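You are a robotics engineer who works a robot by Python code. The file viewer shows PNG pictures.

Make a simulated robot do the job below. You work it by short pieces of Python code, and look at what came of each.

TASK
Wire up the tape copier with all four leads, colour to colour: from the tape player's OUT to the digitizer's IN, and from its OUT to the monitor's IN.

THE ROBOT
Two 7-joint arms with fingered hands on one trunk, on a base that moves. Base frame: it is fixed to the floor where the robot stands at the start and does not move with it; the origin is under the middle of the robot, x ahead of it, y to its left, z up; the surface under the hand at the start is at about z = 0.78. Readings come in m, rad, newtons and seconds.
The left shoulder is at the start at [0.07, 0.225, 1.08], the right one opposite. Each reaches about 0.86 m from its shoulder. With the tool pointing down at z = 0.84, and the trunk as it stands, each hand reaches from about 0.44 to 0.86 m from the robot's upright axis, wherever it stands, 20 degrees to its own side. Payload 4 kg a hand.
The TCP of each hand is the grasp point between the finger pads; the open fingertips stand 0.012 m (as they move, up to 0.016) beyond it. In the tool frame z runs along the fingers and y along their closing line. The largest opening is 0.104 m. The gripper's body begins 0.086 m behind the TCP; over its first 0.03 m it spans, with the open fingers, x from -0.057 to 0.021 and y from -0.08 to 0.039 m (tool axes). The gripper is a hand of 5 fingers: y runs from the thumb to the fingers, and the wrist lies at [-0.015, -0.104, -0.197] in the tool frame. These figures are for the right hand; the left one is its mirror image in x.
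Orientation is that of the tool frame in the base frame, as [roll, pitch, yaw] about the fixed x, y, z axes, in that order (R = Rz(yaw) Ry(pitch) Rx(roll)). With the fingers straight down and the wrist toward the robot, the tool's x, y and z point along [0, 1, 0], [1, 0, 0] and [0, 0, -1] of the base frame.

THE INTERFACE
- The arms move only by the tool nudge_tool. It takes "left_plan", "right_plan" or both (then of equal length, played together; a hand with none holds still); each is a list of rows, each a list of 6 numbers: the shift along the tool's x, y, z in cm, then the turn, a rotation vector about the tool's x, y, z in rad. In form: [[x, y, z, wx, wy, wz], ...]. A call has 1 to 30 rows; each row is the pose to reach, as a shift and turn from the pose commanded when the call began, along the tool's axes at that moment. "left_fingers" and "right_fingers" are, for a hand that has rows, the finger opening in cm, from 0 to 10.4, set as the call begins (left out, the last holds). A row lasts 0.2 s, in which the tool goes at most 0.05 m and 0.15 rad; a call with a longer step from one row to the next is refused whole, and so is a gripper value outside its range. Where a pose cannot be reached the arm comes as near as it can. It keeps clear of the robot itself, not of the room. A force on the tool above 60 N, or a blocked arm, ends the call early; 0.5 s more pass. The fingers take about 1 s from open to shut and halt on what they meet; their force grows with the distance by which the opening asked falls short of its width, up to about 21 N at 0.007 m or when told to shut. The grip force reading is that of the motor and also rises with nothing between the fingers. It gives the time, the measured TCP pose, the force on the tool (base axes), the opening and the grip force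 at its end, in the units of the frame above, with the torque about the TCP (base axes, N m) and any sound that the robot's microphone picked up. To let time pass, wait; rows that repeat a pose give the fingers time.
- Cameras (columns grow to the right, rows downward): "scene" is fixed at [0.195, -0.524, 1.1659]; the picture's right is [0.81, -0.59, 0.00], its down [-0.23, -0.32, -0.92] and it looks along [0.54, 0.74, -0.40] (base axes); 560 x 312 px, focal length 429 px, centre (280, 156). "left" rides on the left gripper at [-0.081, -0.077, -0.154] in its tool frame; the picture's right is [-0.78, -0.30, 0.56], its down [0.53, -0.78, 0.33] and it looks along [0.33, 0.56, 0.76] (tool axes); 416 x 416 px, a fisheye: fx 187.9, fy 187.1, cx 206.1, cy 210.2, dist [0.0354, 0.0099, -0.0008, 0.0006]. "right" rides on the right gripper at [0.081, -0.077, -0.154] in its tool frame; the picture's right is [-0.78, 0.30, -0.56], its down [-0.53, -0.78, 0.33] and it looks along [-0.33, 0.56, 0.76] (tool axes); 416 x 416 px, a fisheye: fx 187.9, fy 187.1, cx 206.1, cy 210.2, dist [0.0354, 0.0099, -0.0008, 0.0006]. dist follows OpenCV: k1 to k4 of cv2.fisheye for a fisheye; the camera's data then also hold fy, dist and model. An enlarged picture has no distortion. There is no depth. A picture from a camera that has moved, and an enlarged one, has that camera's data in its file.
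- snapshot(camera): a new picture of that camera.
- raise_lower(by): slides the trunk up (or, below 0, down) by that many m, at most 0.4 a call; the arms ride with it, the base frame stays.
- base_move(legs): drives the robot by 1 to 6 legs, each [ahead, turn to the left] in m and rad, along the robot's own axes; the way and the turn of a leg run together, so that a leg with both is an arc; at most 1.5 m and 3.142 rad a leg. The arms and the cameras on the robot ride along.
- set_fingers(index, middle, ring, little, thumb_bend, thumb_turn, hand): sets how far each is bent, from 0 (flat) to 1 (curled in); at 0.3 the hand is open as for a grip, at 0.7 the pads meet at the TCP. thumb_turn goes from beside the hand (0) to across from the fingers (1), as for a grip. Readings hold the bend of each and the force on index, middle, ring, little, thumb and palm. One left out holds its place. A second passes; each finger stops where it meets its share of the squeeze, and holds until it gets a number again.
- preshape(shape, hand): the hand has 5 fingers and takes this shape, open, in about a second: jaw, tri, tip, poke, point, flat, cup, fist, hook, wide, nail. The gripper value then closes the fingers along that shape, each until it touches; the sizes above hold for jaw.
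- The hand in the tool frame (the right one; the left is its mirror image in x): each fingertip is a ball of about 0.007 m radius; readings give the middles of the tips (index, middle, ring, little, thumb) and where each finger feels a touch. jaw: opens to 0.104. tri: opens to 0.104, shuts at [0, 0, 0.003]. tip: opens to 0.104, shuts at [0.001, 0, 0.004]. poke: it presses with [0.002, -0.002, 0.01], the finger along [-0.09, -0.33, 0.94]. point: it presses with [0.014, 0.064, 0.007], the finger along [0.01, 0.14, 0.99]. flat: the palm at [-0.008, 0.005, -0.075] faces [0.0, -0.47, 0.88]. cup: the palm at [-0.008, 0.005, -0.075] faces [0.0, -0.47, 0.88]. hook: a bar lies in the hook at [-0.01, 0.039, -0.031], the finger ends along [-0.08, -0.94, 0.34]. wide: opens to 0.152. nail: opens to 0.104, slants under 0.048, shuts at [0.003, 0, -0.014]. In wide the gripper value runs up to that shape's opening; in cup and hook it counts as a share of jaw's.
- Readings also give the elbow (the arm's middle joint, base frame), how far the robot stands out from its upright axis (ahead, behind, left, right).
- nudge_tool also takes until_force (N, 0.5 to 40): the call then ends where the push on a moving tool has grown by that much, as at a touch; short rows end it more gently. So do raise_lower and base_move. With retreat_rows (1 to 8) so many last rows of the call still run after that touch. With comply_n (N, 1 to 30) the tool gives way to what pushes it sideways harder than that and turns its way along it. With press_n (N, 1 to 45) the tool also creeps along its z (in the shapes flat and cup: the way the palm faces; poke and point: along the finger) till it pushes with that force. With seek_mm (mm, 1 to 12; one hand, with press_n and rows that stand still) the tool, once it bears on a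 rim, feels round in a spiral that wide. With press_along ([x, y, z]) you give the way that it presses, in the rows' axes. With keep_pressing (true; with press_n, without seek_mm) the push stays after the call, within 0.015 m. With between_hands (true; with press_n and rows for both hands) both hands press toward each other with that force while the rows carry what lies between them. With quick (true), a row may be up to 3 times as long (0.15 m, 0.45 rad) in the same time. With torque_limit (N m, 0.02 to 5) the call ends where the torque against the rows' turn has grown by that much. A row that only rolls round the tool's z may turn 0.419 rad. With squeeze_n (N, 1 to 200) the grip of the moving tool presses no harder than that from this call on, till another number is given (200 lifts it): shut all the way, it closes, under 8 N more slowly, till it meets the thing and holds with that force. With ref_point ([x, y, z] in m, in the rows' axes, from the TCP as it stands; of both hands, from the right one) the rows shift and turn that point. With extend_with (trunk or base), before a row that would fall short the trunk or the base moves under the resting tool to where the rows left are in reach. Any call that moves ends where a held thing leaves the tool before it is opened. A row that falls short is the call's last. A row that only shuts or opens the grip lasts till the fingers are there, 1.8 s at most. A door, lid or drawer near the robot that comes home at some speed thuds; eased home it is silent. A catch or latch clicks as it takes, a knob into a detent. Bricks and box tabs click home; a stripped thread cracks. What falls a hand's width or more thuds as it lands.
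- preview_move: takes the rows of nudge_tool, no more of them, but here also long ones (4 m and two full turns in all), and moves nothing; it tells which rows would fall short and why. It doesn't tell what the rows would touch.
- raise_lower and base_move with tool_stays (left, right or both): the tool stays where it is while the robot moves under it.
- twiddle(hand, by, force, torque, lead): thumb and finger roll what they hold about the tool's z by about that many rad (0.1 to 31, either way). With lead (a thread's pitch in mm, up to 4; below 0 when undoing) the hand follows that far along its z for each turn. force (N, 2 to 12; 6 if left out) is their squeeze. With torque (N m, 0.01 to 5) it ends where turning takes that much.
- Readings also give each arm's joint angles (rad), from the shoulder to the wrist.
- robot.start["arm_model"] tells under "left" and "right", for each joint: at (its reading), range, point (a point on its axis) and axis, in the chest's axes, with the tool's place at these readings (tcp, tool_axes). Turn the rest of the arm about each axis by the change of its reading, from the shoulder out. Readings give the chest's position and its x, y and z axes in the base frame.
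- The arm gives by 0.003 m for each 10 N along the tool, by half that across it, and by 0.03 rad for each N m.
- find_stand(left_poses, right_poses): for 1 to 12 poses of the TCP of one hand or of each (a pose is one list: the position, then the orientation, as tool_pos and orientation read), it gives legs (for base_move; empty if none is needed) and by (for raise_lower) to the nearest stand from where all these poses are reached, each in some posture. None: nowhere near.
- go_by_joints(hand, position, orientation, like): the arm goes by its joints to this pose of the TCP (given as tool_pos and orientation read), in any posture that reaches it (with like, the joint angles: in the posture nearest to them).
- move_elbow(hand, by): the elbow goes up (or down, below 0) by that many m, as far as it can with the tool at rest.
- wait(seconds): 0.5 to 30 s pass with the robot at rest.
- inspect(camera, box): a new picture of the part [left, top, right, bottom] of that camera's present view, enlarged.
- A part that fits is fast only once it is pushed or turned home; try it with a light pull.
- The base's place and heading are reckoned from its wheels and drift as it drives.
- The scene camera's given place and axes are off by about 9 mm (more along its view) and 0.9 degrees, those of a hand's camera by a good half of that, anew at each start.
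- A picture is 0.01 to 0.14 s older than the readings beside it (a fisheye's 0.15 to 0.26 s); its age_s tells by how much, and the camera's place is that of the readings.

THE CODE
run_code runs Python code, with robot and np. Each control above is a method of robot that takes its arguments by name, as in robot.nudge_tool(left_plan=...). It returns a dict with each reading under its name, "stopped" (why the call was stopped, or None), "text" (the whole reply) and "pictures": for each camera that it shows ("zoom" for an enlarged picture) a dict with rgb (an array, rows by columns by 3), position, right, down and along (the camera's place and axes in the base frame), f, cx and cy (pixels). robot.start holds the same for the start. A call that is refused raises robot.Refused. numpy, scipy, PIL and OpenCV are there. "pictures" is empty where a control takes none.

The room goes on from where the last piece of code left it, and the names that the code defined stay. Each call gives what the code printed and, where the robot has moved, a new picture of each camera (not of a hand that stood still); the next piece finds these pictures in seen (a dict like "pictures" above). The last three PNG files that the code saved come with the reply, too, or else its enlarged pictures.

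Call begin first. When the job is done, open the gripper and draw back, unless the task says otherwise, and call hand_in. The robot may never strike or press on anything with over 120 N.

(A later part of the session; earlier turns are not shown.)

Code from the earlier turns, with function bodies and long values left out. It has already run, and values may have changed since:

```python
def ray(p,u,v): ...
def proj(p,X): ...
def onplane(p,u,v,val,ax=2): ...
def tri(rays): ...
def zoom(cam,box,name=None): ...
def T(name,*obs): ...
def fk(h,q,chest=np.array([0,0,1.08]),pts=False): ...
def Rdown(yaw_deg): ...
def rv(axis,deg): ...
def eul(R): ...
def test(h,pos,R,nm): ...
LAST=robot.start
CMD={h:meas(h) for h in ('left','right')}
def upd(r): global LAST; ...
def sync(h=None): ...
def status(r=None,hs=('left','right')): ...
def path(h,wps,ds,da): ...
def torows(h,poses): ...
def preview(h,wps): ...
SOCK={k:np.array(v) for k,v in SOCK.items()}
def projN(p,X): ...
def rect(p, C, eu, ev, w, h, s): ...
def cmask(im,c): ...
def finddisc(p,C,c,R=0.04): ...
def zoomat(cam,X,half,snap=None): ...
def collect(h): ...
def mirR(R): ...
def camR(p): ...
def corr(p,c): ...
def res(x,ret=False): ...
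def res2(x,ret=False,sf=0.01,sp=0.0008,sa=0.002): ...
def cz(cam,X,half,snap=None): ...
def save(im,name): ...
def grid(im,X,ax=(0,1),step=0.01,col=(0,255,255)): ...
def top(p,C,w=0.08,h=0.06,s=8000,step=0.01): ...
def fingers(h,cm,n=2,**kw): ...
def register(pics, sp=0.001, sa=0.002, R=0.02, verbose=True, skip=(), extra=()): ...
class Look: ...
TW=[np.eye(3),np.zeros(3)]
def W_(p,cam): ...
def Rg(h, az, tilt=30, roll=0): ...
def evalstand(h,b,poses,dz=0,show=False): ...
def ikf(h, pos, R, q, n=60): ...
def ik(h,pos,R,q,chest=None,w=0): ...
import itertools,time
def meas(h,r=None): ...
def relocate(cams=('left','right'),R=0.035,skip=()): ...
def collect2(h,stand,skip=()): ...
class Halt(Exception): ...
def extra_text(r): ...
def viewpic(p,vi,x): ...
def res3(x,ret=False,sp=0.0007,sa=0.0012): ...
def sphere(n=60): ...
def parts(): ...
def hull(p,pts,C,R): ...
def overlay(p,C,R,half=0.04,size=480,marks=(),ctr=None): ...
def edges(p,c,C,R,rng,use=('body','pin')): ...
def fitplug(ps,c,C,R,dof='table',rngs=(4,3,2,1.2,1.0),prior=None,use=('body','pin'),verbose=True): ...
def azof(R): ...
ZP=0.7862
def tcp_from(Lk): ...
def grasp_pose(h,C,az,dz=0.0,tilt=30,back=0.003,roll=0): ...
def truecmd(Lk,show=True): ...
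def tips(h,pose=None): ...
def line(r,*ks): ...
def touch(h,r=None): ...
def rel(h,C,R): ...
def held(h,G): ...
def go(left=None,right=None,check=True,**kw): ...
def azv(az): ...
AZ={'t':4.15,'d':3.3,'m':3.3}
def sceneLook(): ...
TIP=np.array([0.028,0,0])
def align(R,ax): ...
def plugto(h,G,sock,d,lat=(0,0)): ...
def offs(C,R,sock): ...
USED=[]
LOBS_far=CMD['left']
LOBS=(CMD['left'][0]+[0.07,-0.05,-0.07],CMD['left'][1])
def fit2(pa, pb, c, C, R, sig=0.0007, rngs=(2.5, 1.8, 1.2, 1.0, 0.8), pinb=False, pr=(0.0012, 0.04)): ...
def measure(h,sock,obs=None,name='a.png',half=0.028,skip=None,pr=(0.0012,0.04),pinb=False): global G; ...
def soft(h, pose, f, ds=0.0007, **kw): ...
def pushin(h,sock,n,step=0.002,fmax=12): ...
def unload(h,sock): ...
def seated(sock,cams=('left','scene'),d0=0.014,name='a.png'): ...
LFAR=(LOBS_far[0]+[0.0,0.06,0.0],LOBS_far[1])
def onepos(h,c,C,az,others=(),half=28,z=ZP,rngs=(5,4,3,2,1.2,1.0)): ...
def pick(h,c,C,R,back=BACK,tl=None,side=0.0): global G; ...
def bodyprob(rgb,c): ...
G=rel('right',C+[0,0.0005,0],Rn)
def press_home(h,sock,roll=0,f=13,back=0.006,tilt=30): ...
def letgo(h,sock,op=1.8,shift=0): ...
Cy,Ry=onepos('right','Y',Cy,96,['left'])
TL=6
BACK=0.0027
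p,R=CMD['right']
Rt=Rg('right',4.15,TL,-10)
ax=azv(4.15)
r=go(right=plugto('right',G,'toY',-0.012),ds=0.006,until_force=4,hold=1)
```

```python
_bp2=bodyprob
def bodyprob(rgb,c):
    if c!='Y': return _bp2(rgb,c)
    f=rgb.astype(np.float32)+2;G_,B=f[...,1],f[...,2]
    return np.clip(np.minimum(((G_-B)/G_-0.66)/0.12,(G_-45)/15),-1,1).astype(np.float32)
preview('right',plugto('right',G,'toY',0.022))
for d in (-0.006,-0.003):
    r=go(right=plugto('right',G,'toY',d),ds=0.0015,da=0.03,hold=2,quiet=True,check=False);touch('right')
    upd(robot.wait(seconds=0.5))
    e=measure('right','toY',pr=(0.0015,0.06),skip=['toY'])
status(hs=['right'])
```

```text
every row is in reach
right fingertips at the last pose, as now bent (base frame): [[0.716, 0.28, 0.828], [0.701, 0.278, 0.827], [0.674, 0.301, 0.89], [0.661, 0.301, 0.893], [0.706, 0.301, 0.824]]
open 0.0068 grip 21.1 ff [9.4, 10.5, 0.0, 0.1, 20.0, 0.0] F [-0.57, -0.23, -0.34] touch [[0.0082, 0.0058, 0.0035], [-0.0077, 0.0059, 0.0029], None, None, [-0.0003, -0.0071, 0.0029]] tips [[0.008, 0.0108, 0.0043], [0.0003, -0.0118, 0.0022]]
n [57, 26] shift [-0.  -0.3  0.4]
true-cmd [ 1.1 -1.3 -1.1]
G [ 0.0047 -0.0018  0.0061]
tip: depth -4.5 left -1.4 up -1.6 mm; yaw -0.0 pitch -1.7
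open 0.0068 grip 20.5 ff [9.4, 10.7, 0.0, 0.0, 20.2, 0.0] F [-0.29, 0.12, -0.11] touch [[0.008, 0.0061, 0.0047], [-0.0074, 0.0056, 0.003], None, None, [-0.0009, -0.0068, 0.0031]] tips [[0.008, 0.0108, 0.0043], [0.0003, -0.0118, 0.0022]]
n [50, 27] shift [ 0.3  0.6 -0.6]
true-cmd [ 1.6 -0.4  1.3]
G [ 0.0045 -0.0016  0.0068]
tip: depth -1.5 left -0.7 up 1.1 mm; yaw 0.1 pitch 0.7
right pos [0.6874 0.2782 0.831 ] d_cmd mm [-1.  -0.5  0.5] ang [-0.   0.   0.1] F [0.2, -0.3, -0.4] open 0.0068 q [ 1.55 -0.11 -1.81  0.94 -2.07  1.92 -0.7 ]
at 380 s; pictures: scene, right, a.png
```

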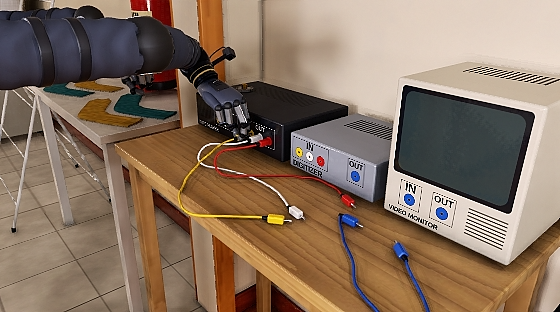

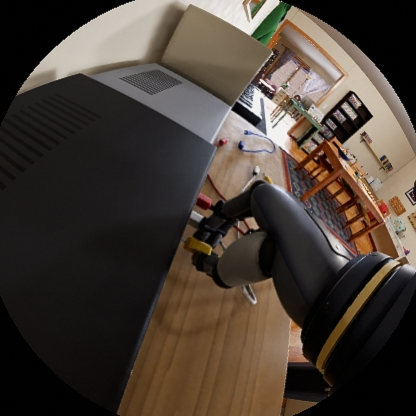

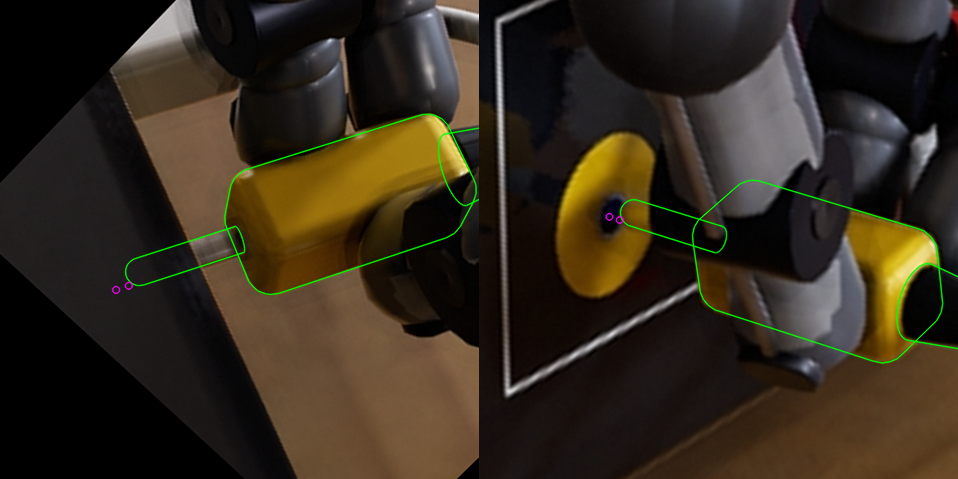

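```python
def shift_to(h,G,sock,d,keep=0.25):
    # translation only; leaves a share of the measured side error uncorrected
    C,R=held(h,G);ax=azv(AZ[sock[0]]);t=C+R@TIP-SOCK[sock];lat=t-ax*(t@ax);p,Rt=CMD[h]
    return p-lat*(1-keep)+ax*(d-t@ax),Rt
pz=shift_to('right',G,'toY',-0.0015);pe=(pz[0]+ax*0.0065,pz[1])
r=go(right=pz,ds=0.001,hold=1,quiet=True,check=False)
r=soft('right',pe,4.5)
upd(robot.wait(seconds=0.5));touch('right')
e=measure('right','toY',pr=(0.0015,0.04),skip=['toY'])
```

```text
right pos [0.693  0.2807 0.8313] d_cmd mm [-1.9  1.1  1.6] ang [-0.  0. -0.] F [-2.3, -0.6, -0.6] open 0.0068 q [ 1.54 -0.12 -1.82  0.9  -2.07  1.91 -0.72]
open 0.0068 grip 21.0 ff [9.7, 10.5, 0.1, 0.0, 19.9, 0.1] F [-2.3, -0.6, -0.6] touch [[0.0081, 0.0064, 0.0033], [-0.0068, 0.0051, 0.0033], None, None, [-0.0005, -0.0067, 0.0031]] tips [[0.008, 0.0108, 0.0043], [0.0003, -0.0118, 0.0022]]
open 0.0068 grip 20.6 ff [9.8, 10.5, 0.0, 0.0, 20.0, 0.1] F [-1.44, -0.32, 0.13] touch [[0.0084, 0.0054, 0.0045], [-0.0072, 0.0057, 0.0029], None, None, [-0.0004, -0.0069, 0.0025]] tips [[0.008, 0.0108, 0.0043], [0.0003, -0.0118, 0.0022]]
n [35, 26] shift [-0.2 -0.3  0.3]
true-cmd [-2.1  0.6  0.5]
G [ 0.0044 -0.0014  0.0069]
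tip: depth 2.8 left 0.3 up 0.5 mm; yaw 0.1 pitch 0.3
at 384 s; pictures: scene, right, a.png
```

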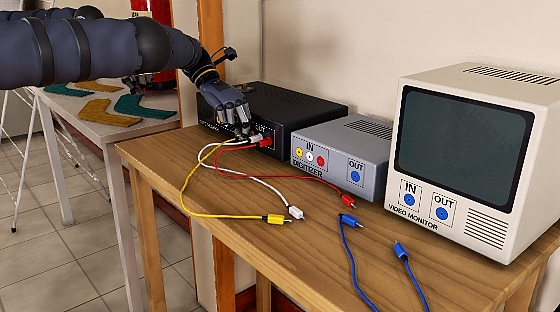

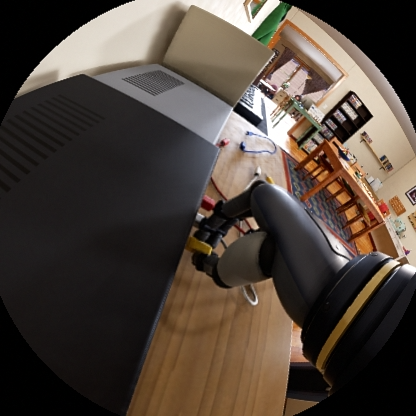

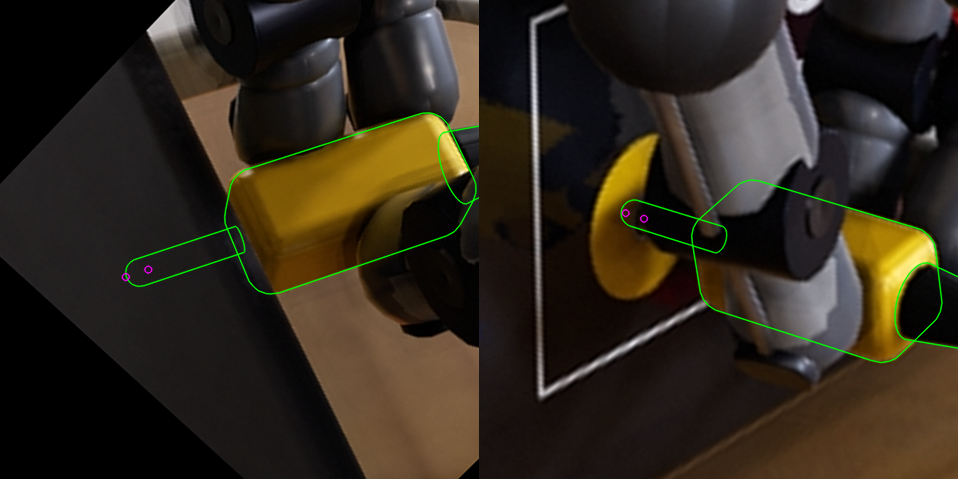

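```python
pushin('right','toY',7,fmax=13)
pushin('right','toY',7,step=0.0012,fmax=14.5)
letgo('right','toY',op=1.9,shift=0.001)
USED.append('toY')
e=seated('toY')
```

```text
adv 1.6 F [-3.5 -0.7  0.2] ff [9.8, 10.7, 0.1, 0.0, 19.9, 0.1] touch [[0.0076, 0.0061, 0.0033], [-0.0065, 0.0064, 0.0032], [0.0004, -0.0069, 0.003]]
adv 4.9 F [-3.6 -1.1  0.4] ff [10.2, 10.5, 0.0, 0.0, 19.9, 0.1] touch [[0.0089, 0.0059, 0.0035], [-0.007, 0.006, 0.0031], [0.0009, -0.0074, 0.0028]]
adv 5.2 F [-5.3 -1.8  0.5] ff [10.3, 10.8, 0.0, 0.0, 20.0, 0.1] touch [[0.0076, 0.006, 0.0047], [-0.0073, 0.0059, 0.0035], [0.0005, -0.0074, 0.0025]]
adv 5.7 F [-7.  -1.6  0.3] ff [10.4, 11.1, 0.0, 0.1, 20.0, 0.0] touch [[0.0083, 0.0064, 0.0046], [-0.0074, 0.0057, 0.003], [0.0001, -0.0074, 0.0027]]
adv 7.0 F [-8.4 -1.7  1.5] ff [10.4, 11.5, 0.0, 0.0, 20.6, 0.0] touch [[0.0077, 0.0065, 0.0043], [-0.0074, 0.0052, 0.0029], [-0.0011, -0.007, 0.0034]]
adv 9.2 F [-9.1 -1.7  0.6] ff [11.1, 11.0, 0.0, 0.0, 20.7, 0.1] touch [[0.0077, 0.0059, 0.0034], [-0.0073, 0.0061, 0.0029], [-0.001, -0.0068, 0.0026]]
adv 12.3 F [-9.6 -2.   1.5] ff [12.2, 10.3, 0.1, 0.0, 21.2, 0.0] touch [[0.009, 0.0058, 0.004], [-0.0074, 0.0062, 0.0029], [0.0, -0.0063, 0.0034]]
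adv -0.0 F [-11.6  -1.2   1.8] ff [12.1, 10.2, 0.0, 0.0, 21.8, 0.0] touch [[0.0099, 0.006, 0.0039], [-0.0068, 0.0061, 0.0028], [0.0001, -0.0071, 0.0023]]
adv -0.0 F [-13.6  -2.4   1.9] ff [13.6, 10.2, 0.0, 0.1, 22.1, 0.0] touch [[0.0091, 0.0061, 0.0041], [-0.0074, 0.0063, 0.0025], [0.0, -0.0071, 0.0031]]
adv 0.2 F [-15.7  -2.2   0.4] ff [13.4, 10.0, 0.0, 0.0, 22.4, 0.0] touch [[0.0104, 0.0059, 0.0038], [-0.0066, 0.0055, 0.0029], [0.0005, -0.0068, 0.0033]]
[-14.68, -3.22, 0.44] [-11.05, -2.17, 0.27] [-5.59, 0.02, 1.57] [-2.79, 0.34, 2.11] [0.63, 1.44, 0.66] 
open 0.0188 grip 0.1 ff [0.0, 3.5, 0.0, 0.0, 0.0, 0.1] F [-0.14, 2.25, 1.27] touch [None, [-0.009, 0.0269, 0.0039], None, None, None] tips [[0.0091, 0.0164, 0.0043], [-0.0001, -0.0183, 0.003]]
right pos [0.6557 0.2753 0.9091] d_cmd mm [ 0.9 -4.1 -1.7] ang [0.1 0.  0. ] F [0.1, -0.5, -0.4] open 0.0182 q [ 1.75 -0.03 -1.83  1.18 -1.86  2.02 -0.61]
tip: depth 14.3 left -0.0 up 0.0 mm; yaw 0.3 pitch 0.2
roll -9.2
at 410 s; pictures: scene, right, a.png
```

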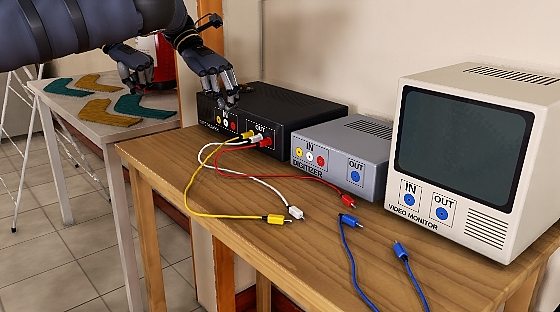

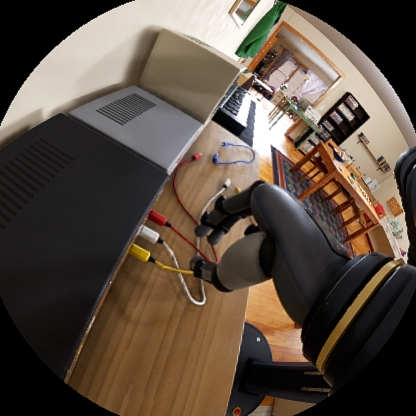

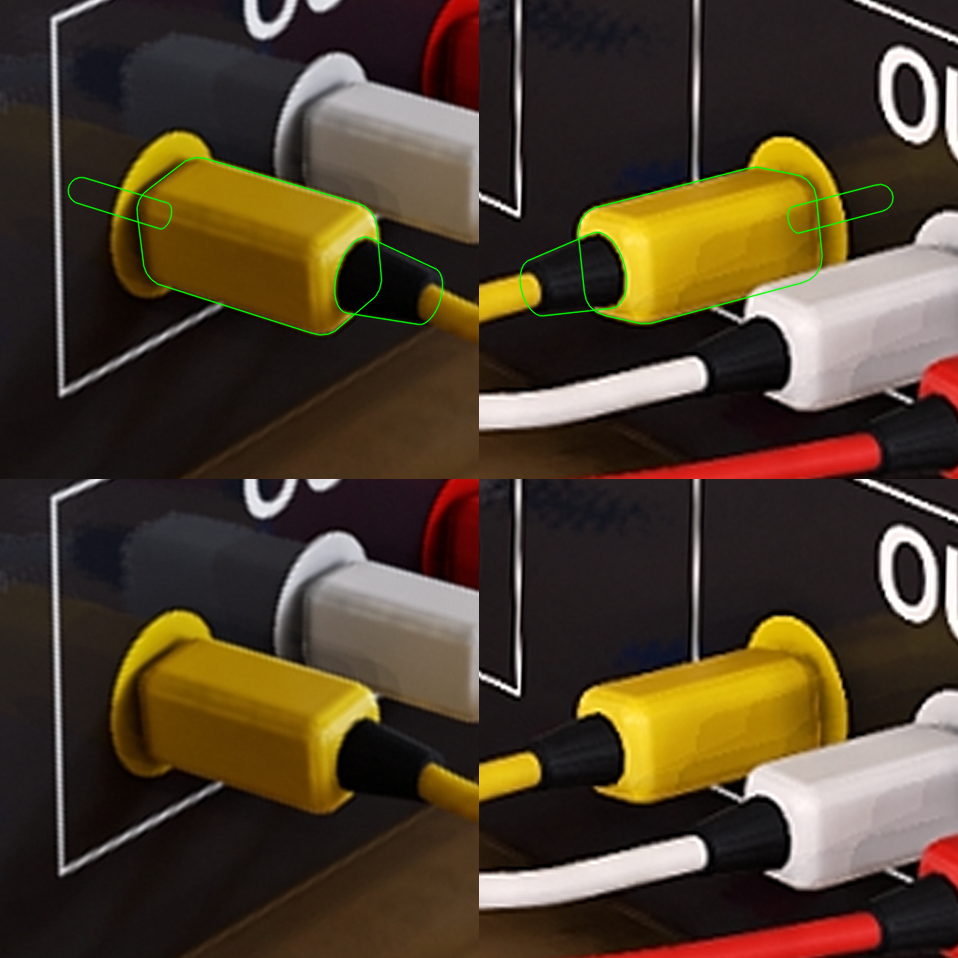

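```python
r=go(right=[([0.60,0.22,0.96],Rg('right',20,10)),([0.54,0.0,0.98],Rg('right',70,10))],left=(LOBS_far[0]+[-0.02,0,0.04],LOBS_far[1]))
upd(robot.wait(seconds=0.7))
Rr=Look('right',skip=tuple(USED));Sc=sceneLook()
p1=Rr.z([0.6,0.05,0.786],90);p2=Sc.z([0.62,-0.03,0.786],150)
save(np.vstack([top(p,[0.62,0.0,0.786],w=0.66,h=0.33,s=1600,step=0.05) for p in (p1,p2)]),'a.png')
```

```text
left pos [0.4835 0.6238 0.9859] d_cmd mm [-1.8  0.4  1.2] ang [-0.1 -0.1  0.1] F [-0.4, 0.3, -0.2] open 0.0001 q [ 1.29  1.6  -0.92  2.28  1.85 -1.09 -0.26]
right pos [ 0.5425 -0.0022  0.9788] d_cmd mm [ 2.5 -2.2 -1.2] ang [-0.1 -0.1  0.1] F [-0.7, -0.5, 0.3] open 0.0182 q [ 2.15  1.36 -1.89  2.09 -1.82  1.26 -2.04]
reg ['diR', 'diY', 'doB', 'miB', 'tiR', 'tiW'] before 2.01 after 0.06 mm [ 0.2 -0.2 -0. ] [ 0.15 -0.01  0.06]
at 414 s; pictures: scene, right, left, a.png
```

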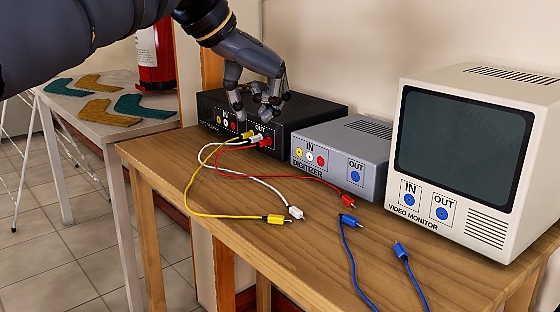

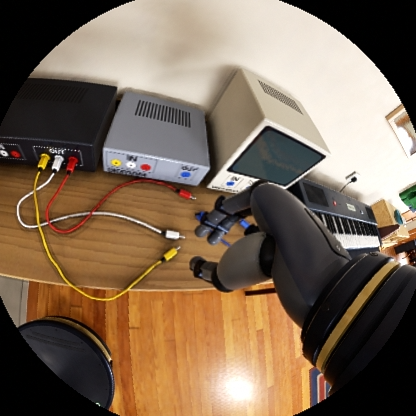

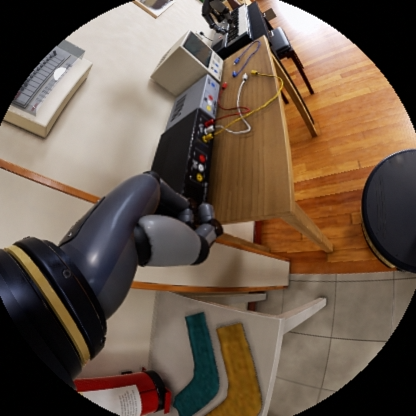

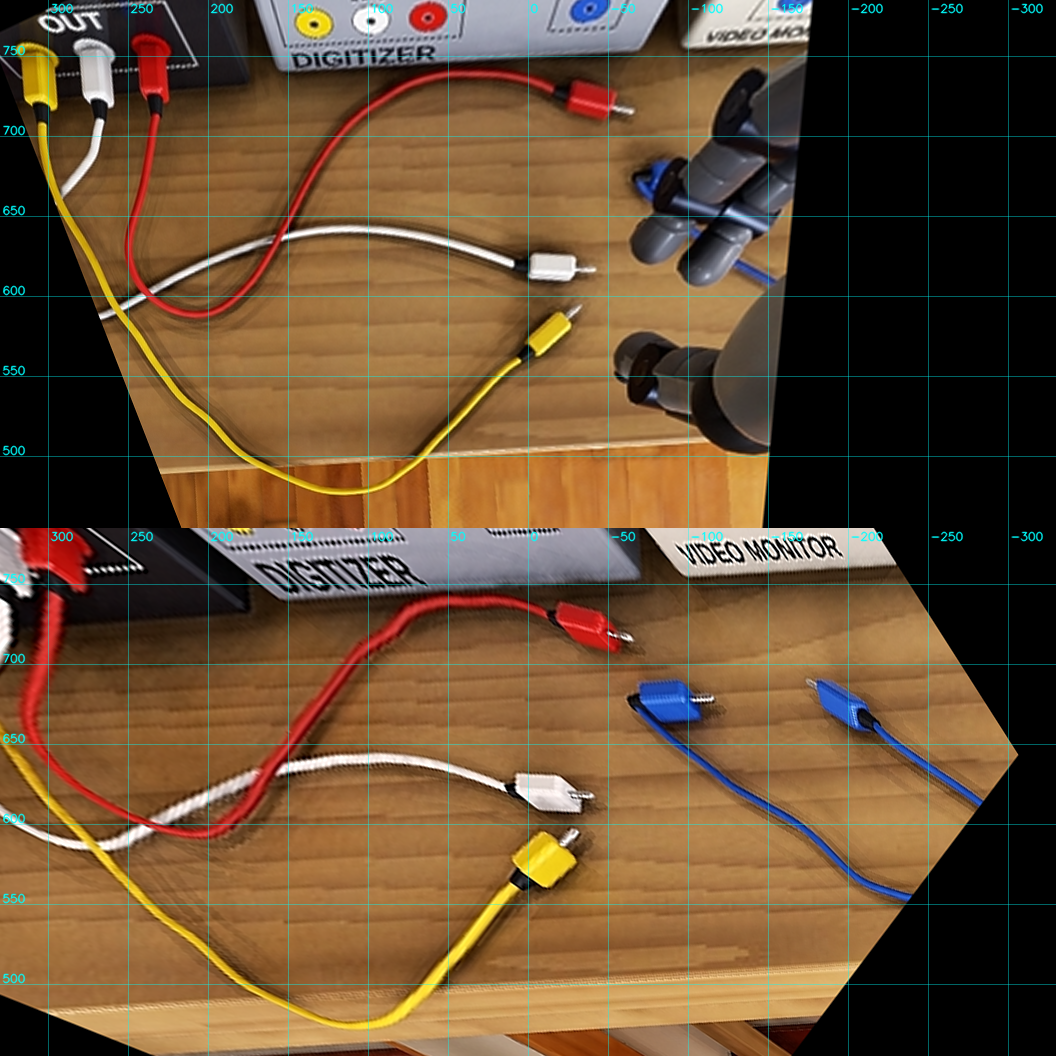

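```python
import warnings;warnings.filterwarnings('ignore')
q0={'left':np.array([1.3,0.5,-1.3,1.5,0.8,-1.4,1.2]),'right':np.array([1.8,0.5,-2.0,1.7,-1.9,1.3,-1.2])}
PL=[('whR',[0.618,-0.013,0.793],Rg('left',-92,6)),('redR',[0.69,-0.035,0.793],Rg('left',-100,6)),('yelR',[0.574,-0.011,0.793],Rg('left',-42,6)),('diYb',[0.64,0.12,0.835],Rg('left',3,6)),('diY',[0.725,0.128,0.83],Rg('left',3,6)),('diW',[0.727,0.096,0.83],Rg('left',3,6,10)),('diR',[0.73,0.064,0.83],Rg('left',3,6,10))]
PR2=[('blueL',[0.666,-0.202,0.793],Rg('right',52,6)),('doB',[0.735,-0.027,0.83],Rg('right',3,6)),('mib',[0.66,-0.15,0.83],Rg('right',3,6,-12)),('miB',[0.742,-0.144,0.83],Rg('right',3,6,-12))]
out=[]
for x_,y,hd,dz in itertools.product((0.0,0.06,0.12),(-0.2,-0.1,0,0.1),(10,0,-15,-30),(0,0.1,0.2)):
    out.append((round(float(evalstand('left',[x_,y,hd],PL,dz)),2),x_,y,hd,dz))
print(sorted(out)[::-1][:20])
out=[]
for x_,y,hd,dz in itertools.product((0.06,0.12,0.17),(-0.1,0,0.1,0.2),(20,0,-15),(-0.1,0,0.1)):
    out.append((round(float(evalstand('right',[x_,y,hd],PR2,dz)),2),x_,y,hd,dz))
print(sorted(out)[::-1][:20])
```

```text
[(0.4, 0.0, -0.2, -30, 0.2), (0.31, 0.0, -0.2, -30, 0.1), (0.3, 0.0, -0.2, -15, 0.1), (0.29, 0.06, -0.2, 10, 0), (0.29, 0.06, -0.2, -30, 0.2), (0.28, 0.06, -0.2, 0, 0.1), (0.27, 0.06, -0.2, 0, 0), (0.26, 0.12, -0.2, 10, 0), (0.25, 0.0, -0.1, -15, 0.1), (0.25, 0.0, -0.2, -15, 0), (0.24, 0.06, -0.2, -15, 0.2), (0.24, 0.0, -0.1, -30, 0.2), (0.23, 0.12, -0.2, 10, 0.1), (0.23, 0.06, -0.1, 0, 0.1), (0.22, 0.0, -0.1, -15, 0), (0.21, 0.06, -0.1, 0, 0), (0.21, 0.06, -0.2, -15, 0.1), (0.21, 0.06, -0.2, -30, 0.1), (0.2, 0.12, -0.2, 0, 0), (0.2, 0.06, -0.1, -15, 0)]
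[(0.38, 0.06, 0.2, 0, 0.1), (0.36, 0.12, 0.2, -15, 0.1), (0.33, 0.12, 0.2, -15, 0), (0.32, 0.17, 0.2, -15, 0.1), (0.32, 0.12, 0.2, 0, 0.1), (0.32, 0.06, 0.1, 0, 0.1), (0.31, 0.17, 0.2, -15, 0), (0.3, 0.12, 0.2, -15, -0.1), (0.3, 0.06, 0.2, 20, 0.1), (0.3, 0.06, 0.2, 0, 0), (0.29, 0.17, 0.2, -15, -0.1), (0.28, 0.12, 0.1, 0, 0.1), (0.27, 0.06, 0.1, 0, 0), (0.26, 0.17, 0, 0, 0.1), (0.25, 0.17, 0.1, 0, 0), (0.25, 0.17, 0.1, -15, 0), (0.25, 0.17, 0.1, -15, -0.1), (0.25, 0.12, 0.2, 0, 0), (0.25, 0.12, 0.1, 0, 0), (0.25, 0.06, 0.1, 20, 0.1)]
at 414 s; pictures: none, as the robot has not moved
```

```python
def basepose():
    b=LAST['robot x, y, heading'];p=TW[0]@np.r_[b[:2],0]+TW[1];return p[0],p[1],b[2]+np.arctan2(TW[0][1,0],TW[0][0,0])
bx,by,bh=basepose();Rb=rv([0,0,1],np.degrees(bh));B=np.array([bx,by,0]);print(bx,by,bh)
r=go(right=(B+Rb@[0.45,-0.20,1.02],Rb@Rdown(80)),left=(B+Rb@[0.45,0.24,1.02],Rb@Rdown(90)))
r=upd(robot.raise_lower(by=0.1));print(r['stands out'],r['left_elbow'],r['right_elbow'],r['chest position'])
r=upd(robot.base_move(legs=[[0,-np.pi/2-bh]]));print(r['stopped'],basepose())
upd(robot.wait(seconds=1));sync()
a=top(Look('left',reg=False).full,[0.05,-0.3,0.0],w=2.0,h=2.0,s=330,step=0.2)
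b=top(Look('right',reg=False).full,[0.05,-0.3,0.0],w=2.0,h=2.0,s=330,step=0.2)
save(np.hstack([a,b]),'a.png')
```

```text
0.06419045525865749 0.3694364274152099 -0.06629156154457212
left pos [0.5271 0.5778 1.0199] d_cmd mm [-2.  -1.3 -0.1] ang [ 0.1 -0.3  0. ] F [0.2, 0.3, 0.1] open 0.0001 q [ 1.48  1.1  -0.93  2.27  1.3  -1.74  1.04]
right pos [0.5012 0.1359 1.019 ] d_cmd mm [ 1.2 -4.2 -1. ] ang [ 0.1  0.1 -0.2] F [0.1, 0.7, -0.8] open 0.0182 q [ 2.26  0.96 -1.83  2.26 -1.71  1.48 -1.69]
[0.506, 0.27, 0.586, 0.554] [0.3223, 0.868, 1.1773] [0.2552, -0.1246, 1.305] [0.0571, 0.3719, 1.1798]
None (np.float64(0.0671629902946855), np.float64(0.3661116664524359), np.float64(-1.6262915615445723))
at 423 s; pictures: scene, right, left, a.png
```

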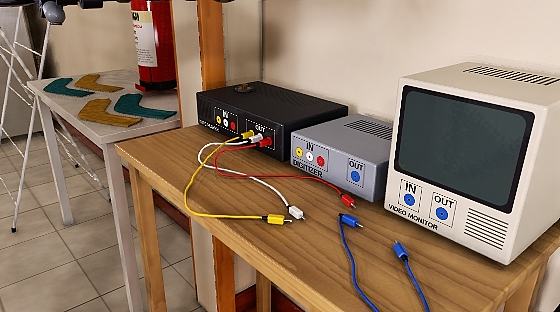

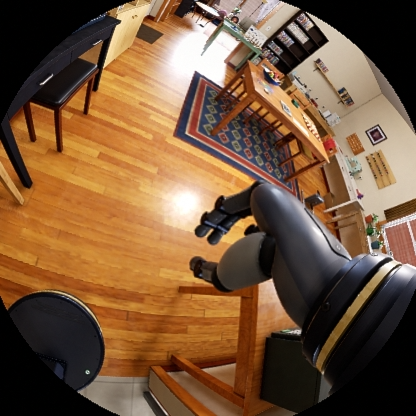

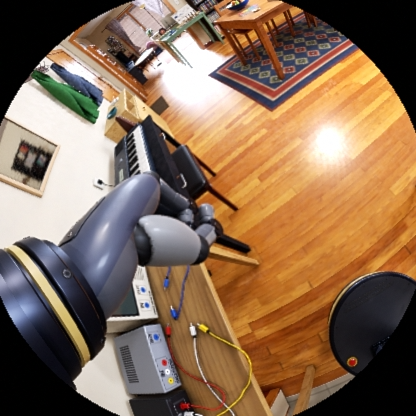

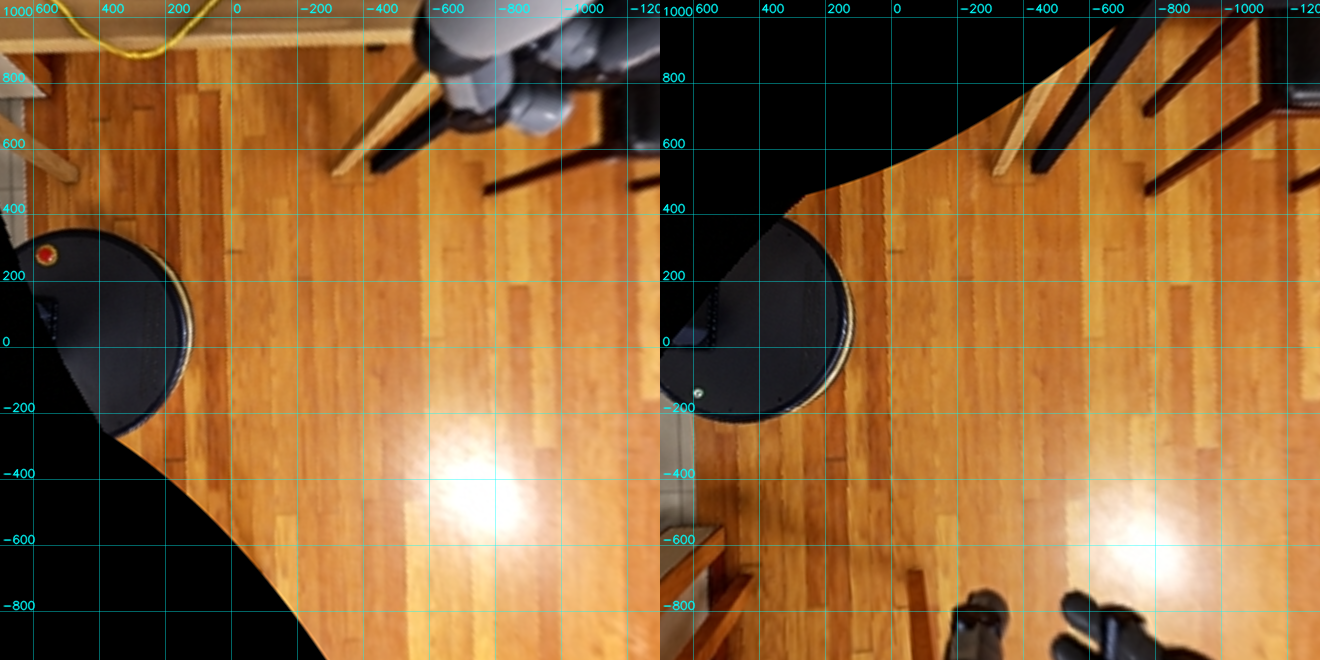

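```python
r=upd(robot.base_move(legs=[[0.53,0],[0,np.radians(80)]]));print(r['stopped'],basepose())
upd(robot.wait(seconds=2));sync()
relocate(skip=tuple(USED));relocate(skip=tuple(USED),R=0.02);print(basepose());status()
```

```text
None (np.float64(0.03142896077503668), np.float64(-0.16851042356469842), np.float64(-0.2482915615445721))
['tiY', 'tiW', 'tiR', 'doB', 'miB', 'moB', 'doB', 'miB', 'moB'] [ 0.0155 -0.0053  0.5699] rms 0.6396768681168062
[[ 0.7  0.5  0.4 -0.1 -0.2 -0.2  1.3 -0.2 -0.7]
 [-0.2 -0.   0.1  0.9  1.2  1.3 -0.4 -0.  -0. ]]
['tiY', 'tiW', 'tiR', 'doB', 'miB', 'moB', 'doB', 'miB', 'moB'] [-0.      0.     -0.0013] rms 0.6417516243240993
[[ 0.7  0.6  0.5 -0.1 -0.1 -0.1  1.2 -0.2 -0.8]
 [-0.2 -0.   0.1  0.9  1.2  1.3 -0.4 -0.1 -0.1]]
(np.float64(0.046928123235096424), np.float64(-0.17376428779245567), np.float64(-0.23936881050249087))
left pos [ 0.5407 -0.0434  1.1202] d_cmd mm [0. 0. 0.] ang [0. 0. 0.] F [0.1, -0.4, 0.6] open 0.0001 q [ 1.48  1.1  -0.93  2.27  1.3  -1.74  1.04]
right pos [ 0.4414 -0.4736  1.1206] d_cmd mm [0. 0. 0.] ang [0. 0. 0.] F [-0.1, 0.7, -0.2] open 0.0182 q [ 2.26  0.96 -1.83  2.26 -1.71  1.49 -1.69]
at 432 s; pictures: scene, right, left, 1150_zoom.png, 1152_zoom.png, 1153_zoom.png
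```

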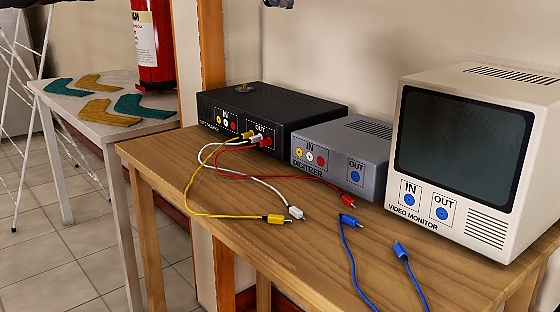

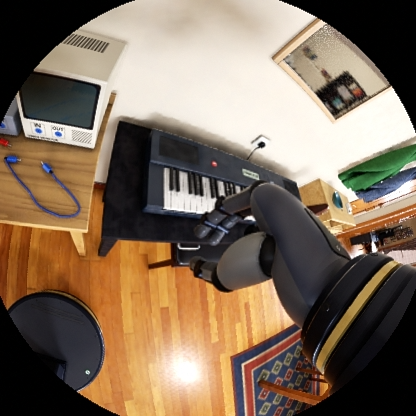

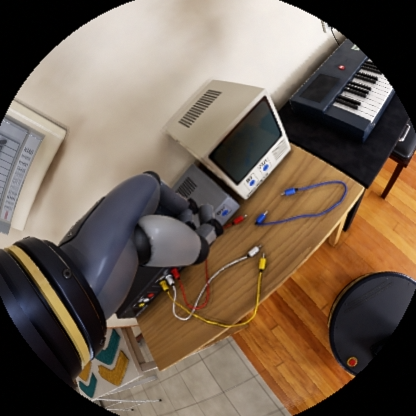

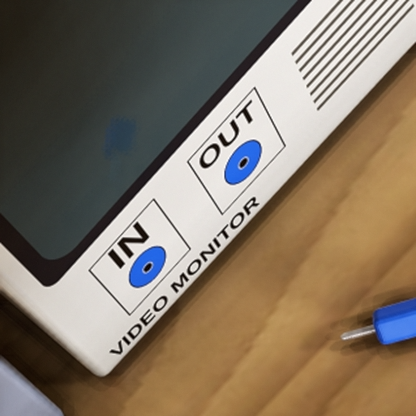

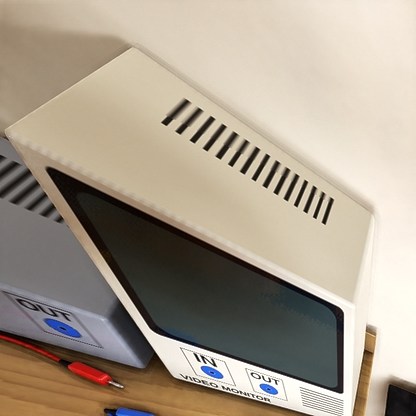

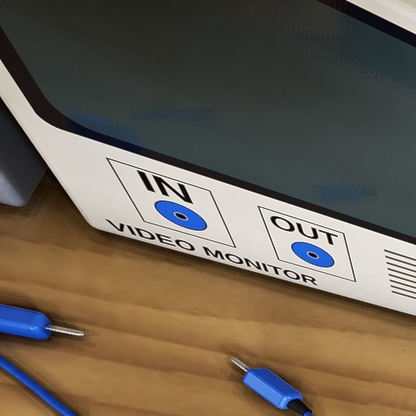

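```python
Sf=sceneLook().full
print('monitor top left',onplane(Sf,400,80,0.7545,0),'bottom left',onplane(Sf,384,207,0.7545,0),'dig top right',onplane(Sf,377,165,0.752,0),'dig top left',onplane(Sf,291,132,0.74,0))
upd(robot.preshape(shape='fist',hand='right'));upd(robot.preshape(shape='tri',hand='left'));fingers('left',2.2,5);print(LAST['left_fingertips'])
ROBS=(np.array([0.575,-0.235,0.885]),mirR(LOBS[1]))
Cy=np.array([0.576,-0.013,ZP])
go(right=[([0.50,-0.38,1.0],Rdown(100)),ROBS],left=[([0.56,0.0,0.98],Rg('left',-75,TL)),grasp_pose('left',Cy,-42,0.08,TL,BACK)])
print(LAST['left_elbow'],LAST['right_elbow'])
upd(robot.wait(seconds=0.7))
relocate(skip=tuple(USED),R=0.02)
Cy,Ry=onepos('left','Y',Cy,-42,['right'])
```

```text
monitor top left [ 0.7545 -0.1006  1.0187] bottom left [ 0.7545 -0.0965  0.7882] dig top right [ 0.752  -0.0737  0.8631] dig top left [0.74   0.1544 0.8614]
[[-0.009, 0.0185, 0.0036], [0.0085, 0.0177, 0.0041], [0.0246, -0.0074, -0.0552], [0.0371, -0.0081, -0.0613], [0.0002, -0.0189, 0.0025]]
left pos [ 0.5752 -0.0117  0.872 ] d_cmd mm [ 0.8 -1.8  1.8] ang [ 0.2 -0.4 -0.1] F [0.4, -0.4, -0.6] open 0.0211 q [ 0.96  0.94 -1.26  2.15  0.57 -1.89  2.14]
right pos [ 0.574  -0.2345  0.8829] d_cmd mm [-1.   0.5 -2.1] ang [-0.2 -0.2 -0.1] F [0.3, -0.2, -0.6] open 0.0958 q [ 1.69  0.32 -2.07  1.7  -2.    0.42 -2.7 ]
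[0.382, 0.2478, 1.0666] [0.3348, -0.5573, 1.2106]
['tiY', 'tiW', 'tiR', 'diY', 'diW', 'diR', 'doB', 'miB', 'moB', 'tiY', 'diY', 'diW', 'diR', 'doB'] [ 0.001   0.0033 -0.0976] rms 1.0449557491663808
[[-0.9 -0.9 -0.7  0.   0.1  0.2  0.3 -0.1 -0.6 -3.1 -1.7 -1.6 -1.5 -1.5]
 [-0.5 -0.4 -0.4 -0.4 -0.3 -0.3 -0.2 -0.1  0.1  1.2  1.4  1.3  1.3  1.1]]
reg ['diR', 'diW', 'diY', 'doB', 'miB', 'moB', 'tiR', 'tiW', 'tiY'] before 0.46 after 0.09 mm [ 0.4 -0.7 -0.3] [0.13 0.01 0.07]
true-cmd [-1.1 -0.2  0.5] [-0.03  0.07  0.02]
plug Y [ 0.5763 -0.0119  0.7862] az -47.7 el 0.0 roll 0.0 n 116 med 0.07 bias -0.00 inl 0.94
reg ['diR', 'diW', 'diY', 'doB', 'tiY'] before 1.62 after 0.08 mm [ 0.3 -1.5 -0.9] [-0.03  0.05  0.15]
at 441 s; pictures: scene, right, left, a.png
```

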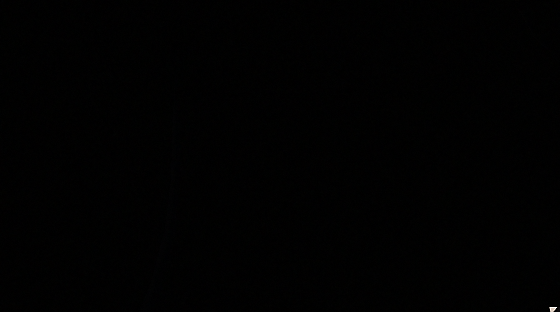

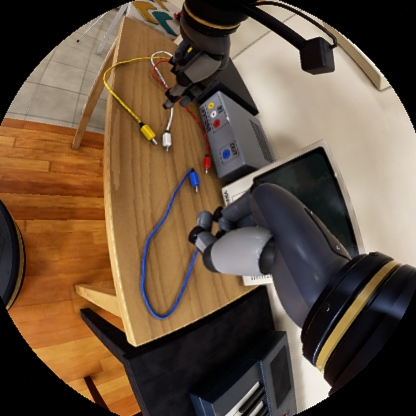

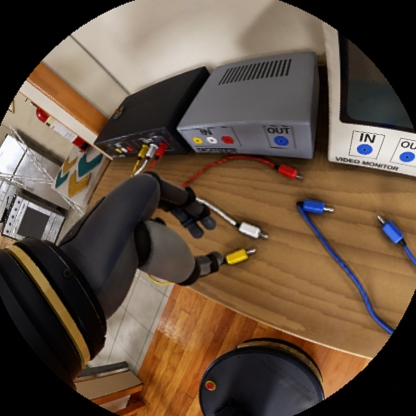

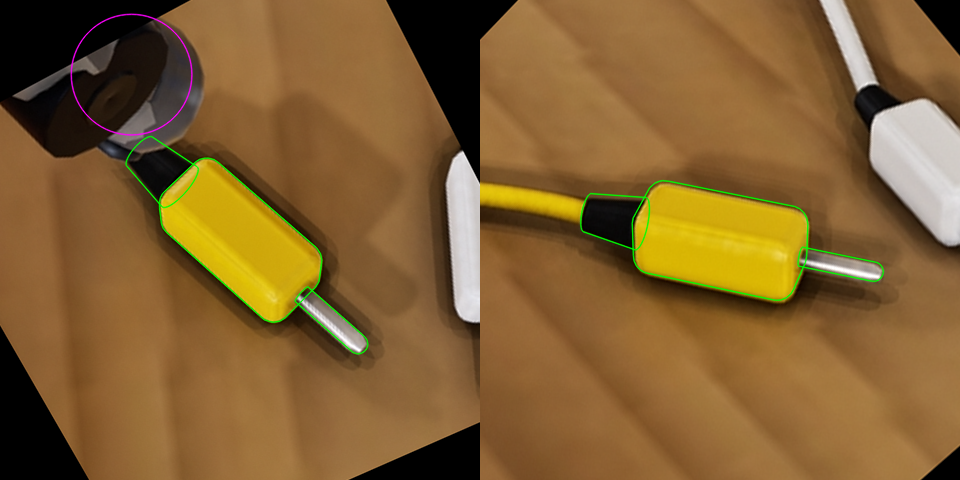

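```python
go(left=grasp_pose('left',Cy,azof(Ry),0.035,TL,BACK),ds=0.015,quiet=True)
pick('left','Y',Cy,Ry,back=BACK,tl=TL)
```

```text
reg ['diR', 'diW', 'diY', 'doB', 'miB', 'tiR', 'tiW', 'tiY'] before 1.84 after 0.05 mm [-1.  -0.8  1. ] [ 0.14 -0.   -0.  ]
true-cmd [-1.1  0.1 -1.9] [0.01 0.27 0.08]
plug Y [ 0.5763 -0.0119  0.7862] az -47.4 el 0.0 roll 0.0 n 103 med 0.10 bias 0.05 inl 0.81
open 0.0211 grip 0.0 ff [0.0, 0.0, 0.0, 0.1, 0.0, 0.0] F [0.37, 0.21, -0.3] touch None tips [[-0.009, 0.0185, 0.0036], [0.0002, -0.0189, 0.0025]]
0.0038 [-0.16, 0.34, 0.29] None
0.0028 [-0.01, 0.1, 0.74] None
0.0018 [0.37, 0.19, 1.65] [None, [0.0127, 0.0162, 0.0121], None, None, None]
open 0.0093 grip 6.3 ff [3.5, 3.7, 0.1, 0.0, 6.4, 0.1] F [0.27, 0.59, 1.79] touch [[-0.0094, 0.0054, 0.0038], [0.0096, 0.0086, 0.0037], None, None, [0.0, -0.0059, 0.0039]] tips [[-0.0088, 0.0112, 0.0041], [0.0002, -0.0119, 0.0028]]
open 0.007 grip 21.0 ff [10.9, 10.0, 0.1, 0.0, 20.0, 0.1] F [-0.05, 0.16, 0.71] touch [[-0.01, 0.0059, 0.0036], [0.0098, 0.007, 0.0041], None, None, [-0.0001, -0.0066, 0.0032]] tips [[-0.0105, 0.0103, 0.0043], [-0.0005, -0.0115, 0.0029]]
true-cmd [ 1.1 -0.5  0.2] [-0.06  0.01  0.05]
plug Y [ 0.5773 -0.0109  0.7862] az -48.6 el 0.0 roll 0.0 n 94 med 0.18 bias 0.10 inl 0.79
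G [-0.0015 -0.0002  0.0061]
at 451 s; pictures: scene, left, a.png
```

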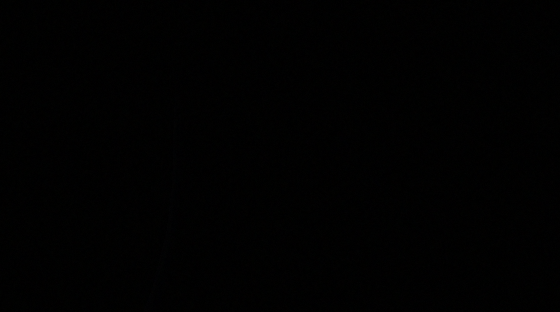

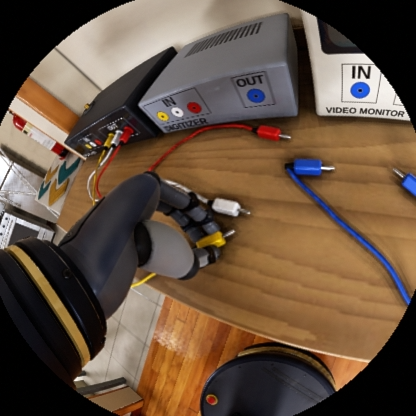

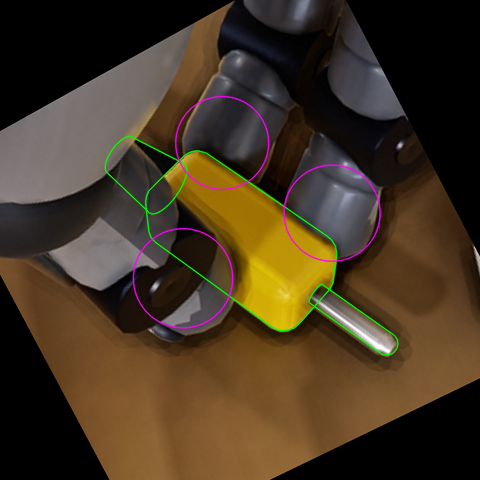

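```python
p,R=CMD['left']
r=go(left=(p+[0,0,0.015],R),ds=0.004,hold=1,quiet=True);touch('left')
Rt=Rg('left',3.3,TL,0);ax=azv(3.3)
r=go(left=[(p+[0.005,0.01,0.06],R),([0.61,0.08,0.86],Rg('left',-15,TL)),(SOCK['diY']-ax*0.10+[0,0,0.015],Rt)],ds=0.025,da=0.1);touch('left')
upd(robot.wait(seconds=0.5))
e=measure('left','diY',pr=(0.002,0.1),name='b.png')
r=go(left=plugto('left',G,'diY',-0.012),ds=0.006,until_force=4,hold=1);touch('left')
upd(robot.wait(seconds=0.5))
e=measure('left','diY',pr=(0.002,0.1),skip=['diY'])
```

```text
open 0.0069 grip 21.2 ff [10.9, 9.1, 0.0, 0.0, 19.9, 0.1] F [0.6, 0.3, 0.3] touch [[-0.0099, 0.0062, 0.0042], [0.0095, 0.0062, 0.003], None, None, [-0.0009, -0.0063, 0.0027]] tips [[-0.0105, 0.0103, 0.0043], [-0.0005, -0.0115, 0.0029]]
left pos [0.6433 0.1222 0.8387] d_cmd mm [1.6 0.3 0.3] ang [-0.2 -0.4 -0.1] F [0.3, -0.4, 0.2] open 0.0071 q [ 0.93  0.95 -1.13  1.64  0.73 -1.95  2.46]
open 0.0071 grip 20.8 ff [11.3, 9.4, 0.0, 0.0, 20.6, 0.0] F [0.3, -0.4, 0.2] touch [[-0.0093, 0.0064, 0.0038], [0.01, 0.0067, 0.0034], None, None, [-0.0004, -0.0073, 0.0034]] tips [[-0.0105, 0.0103, 0.0043], [-0.0005, -0.0115, 0.0029]]
n [91, 44] shift [ 0.3 -0.2 -0. ]
true-cmd [ 0.5 -0.5 -0.4]
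G [-0.0017 -0.0005  0.0061]
tip: depth -69.2 left -1.8 up 8.9 mm; yaw -1.5 pitch 0.4
left pos [0.6988 0.1271 0.8294] d_cmd mm [-0.5  1.5  0.1] ang [-0.  -0.2  0.1] F [0.3, -0.8, -0.3] open 0.0071 q [ 1.    0.82 -1.14  1.35  0.67 -1.87  2.33]
open 0.0071 grip 20.8 ff [12.6, 9.1, 0.0, 0.1, 21.7, 0.0] F [0.3, -0.8, -0.3] touch [[-0.0091, 0.0066, 0.0044], [0.0097, 0.0076, 0.0029], None, None, [0.0006, -0.0069, 0.0031]] tips [[-0.0105, 0.0103, 0.0043], [0.0002, -0.0125, 0.0026]]
n [90, 36] shift [-0.  -0.1 -0.1]
true-cmd [-0.7  0.7 -0.1]
G [-0.0014 -0.0001  0.0071]
tip: depth -12.9 left 0.6 up -1.1 mm; yaw -0.9 pitch 0.2
at 459 s; pictures: scene, left, b.png, a.png
```

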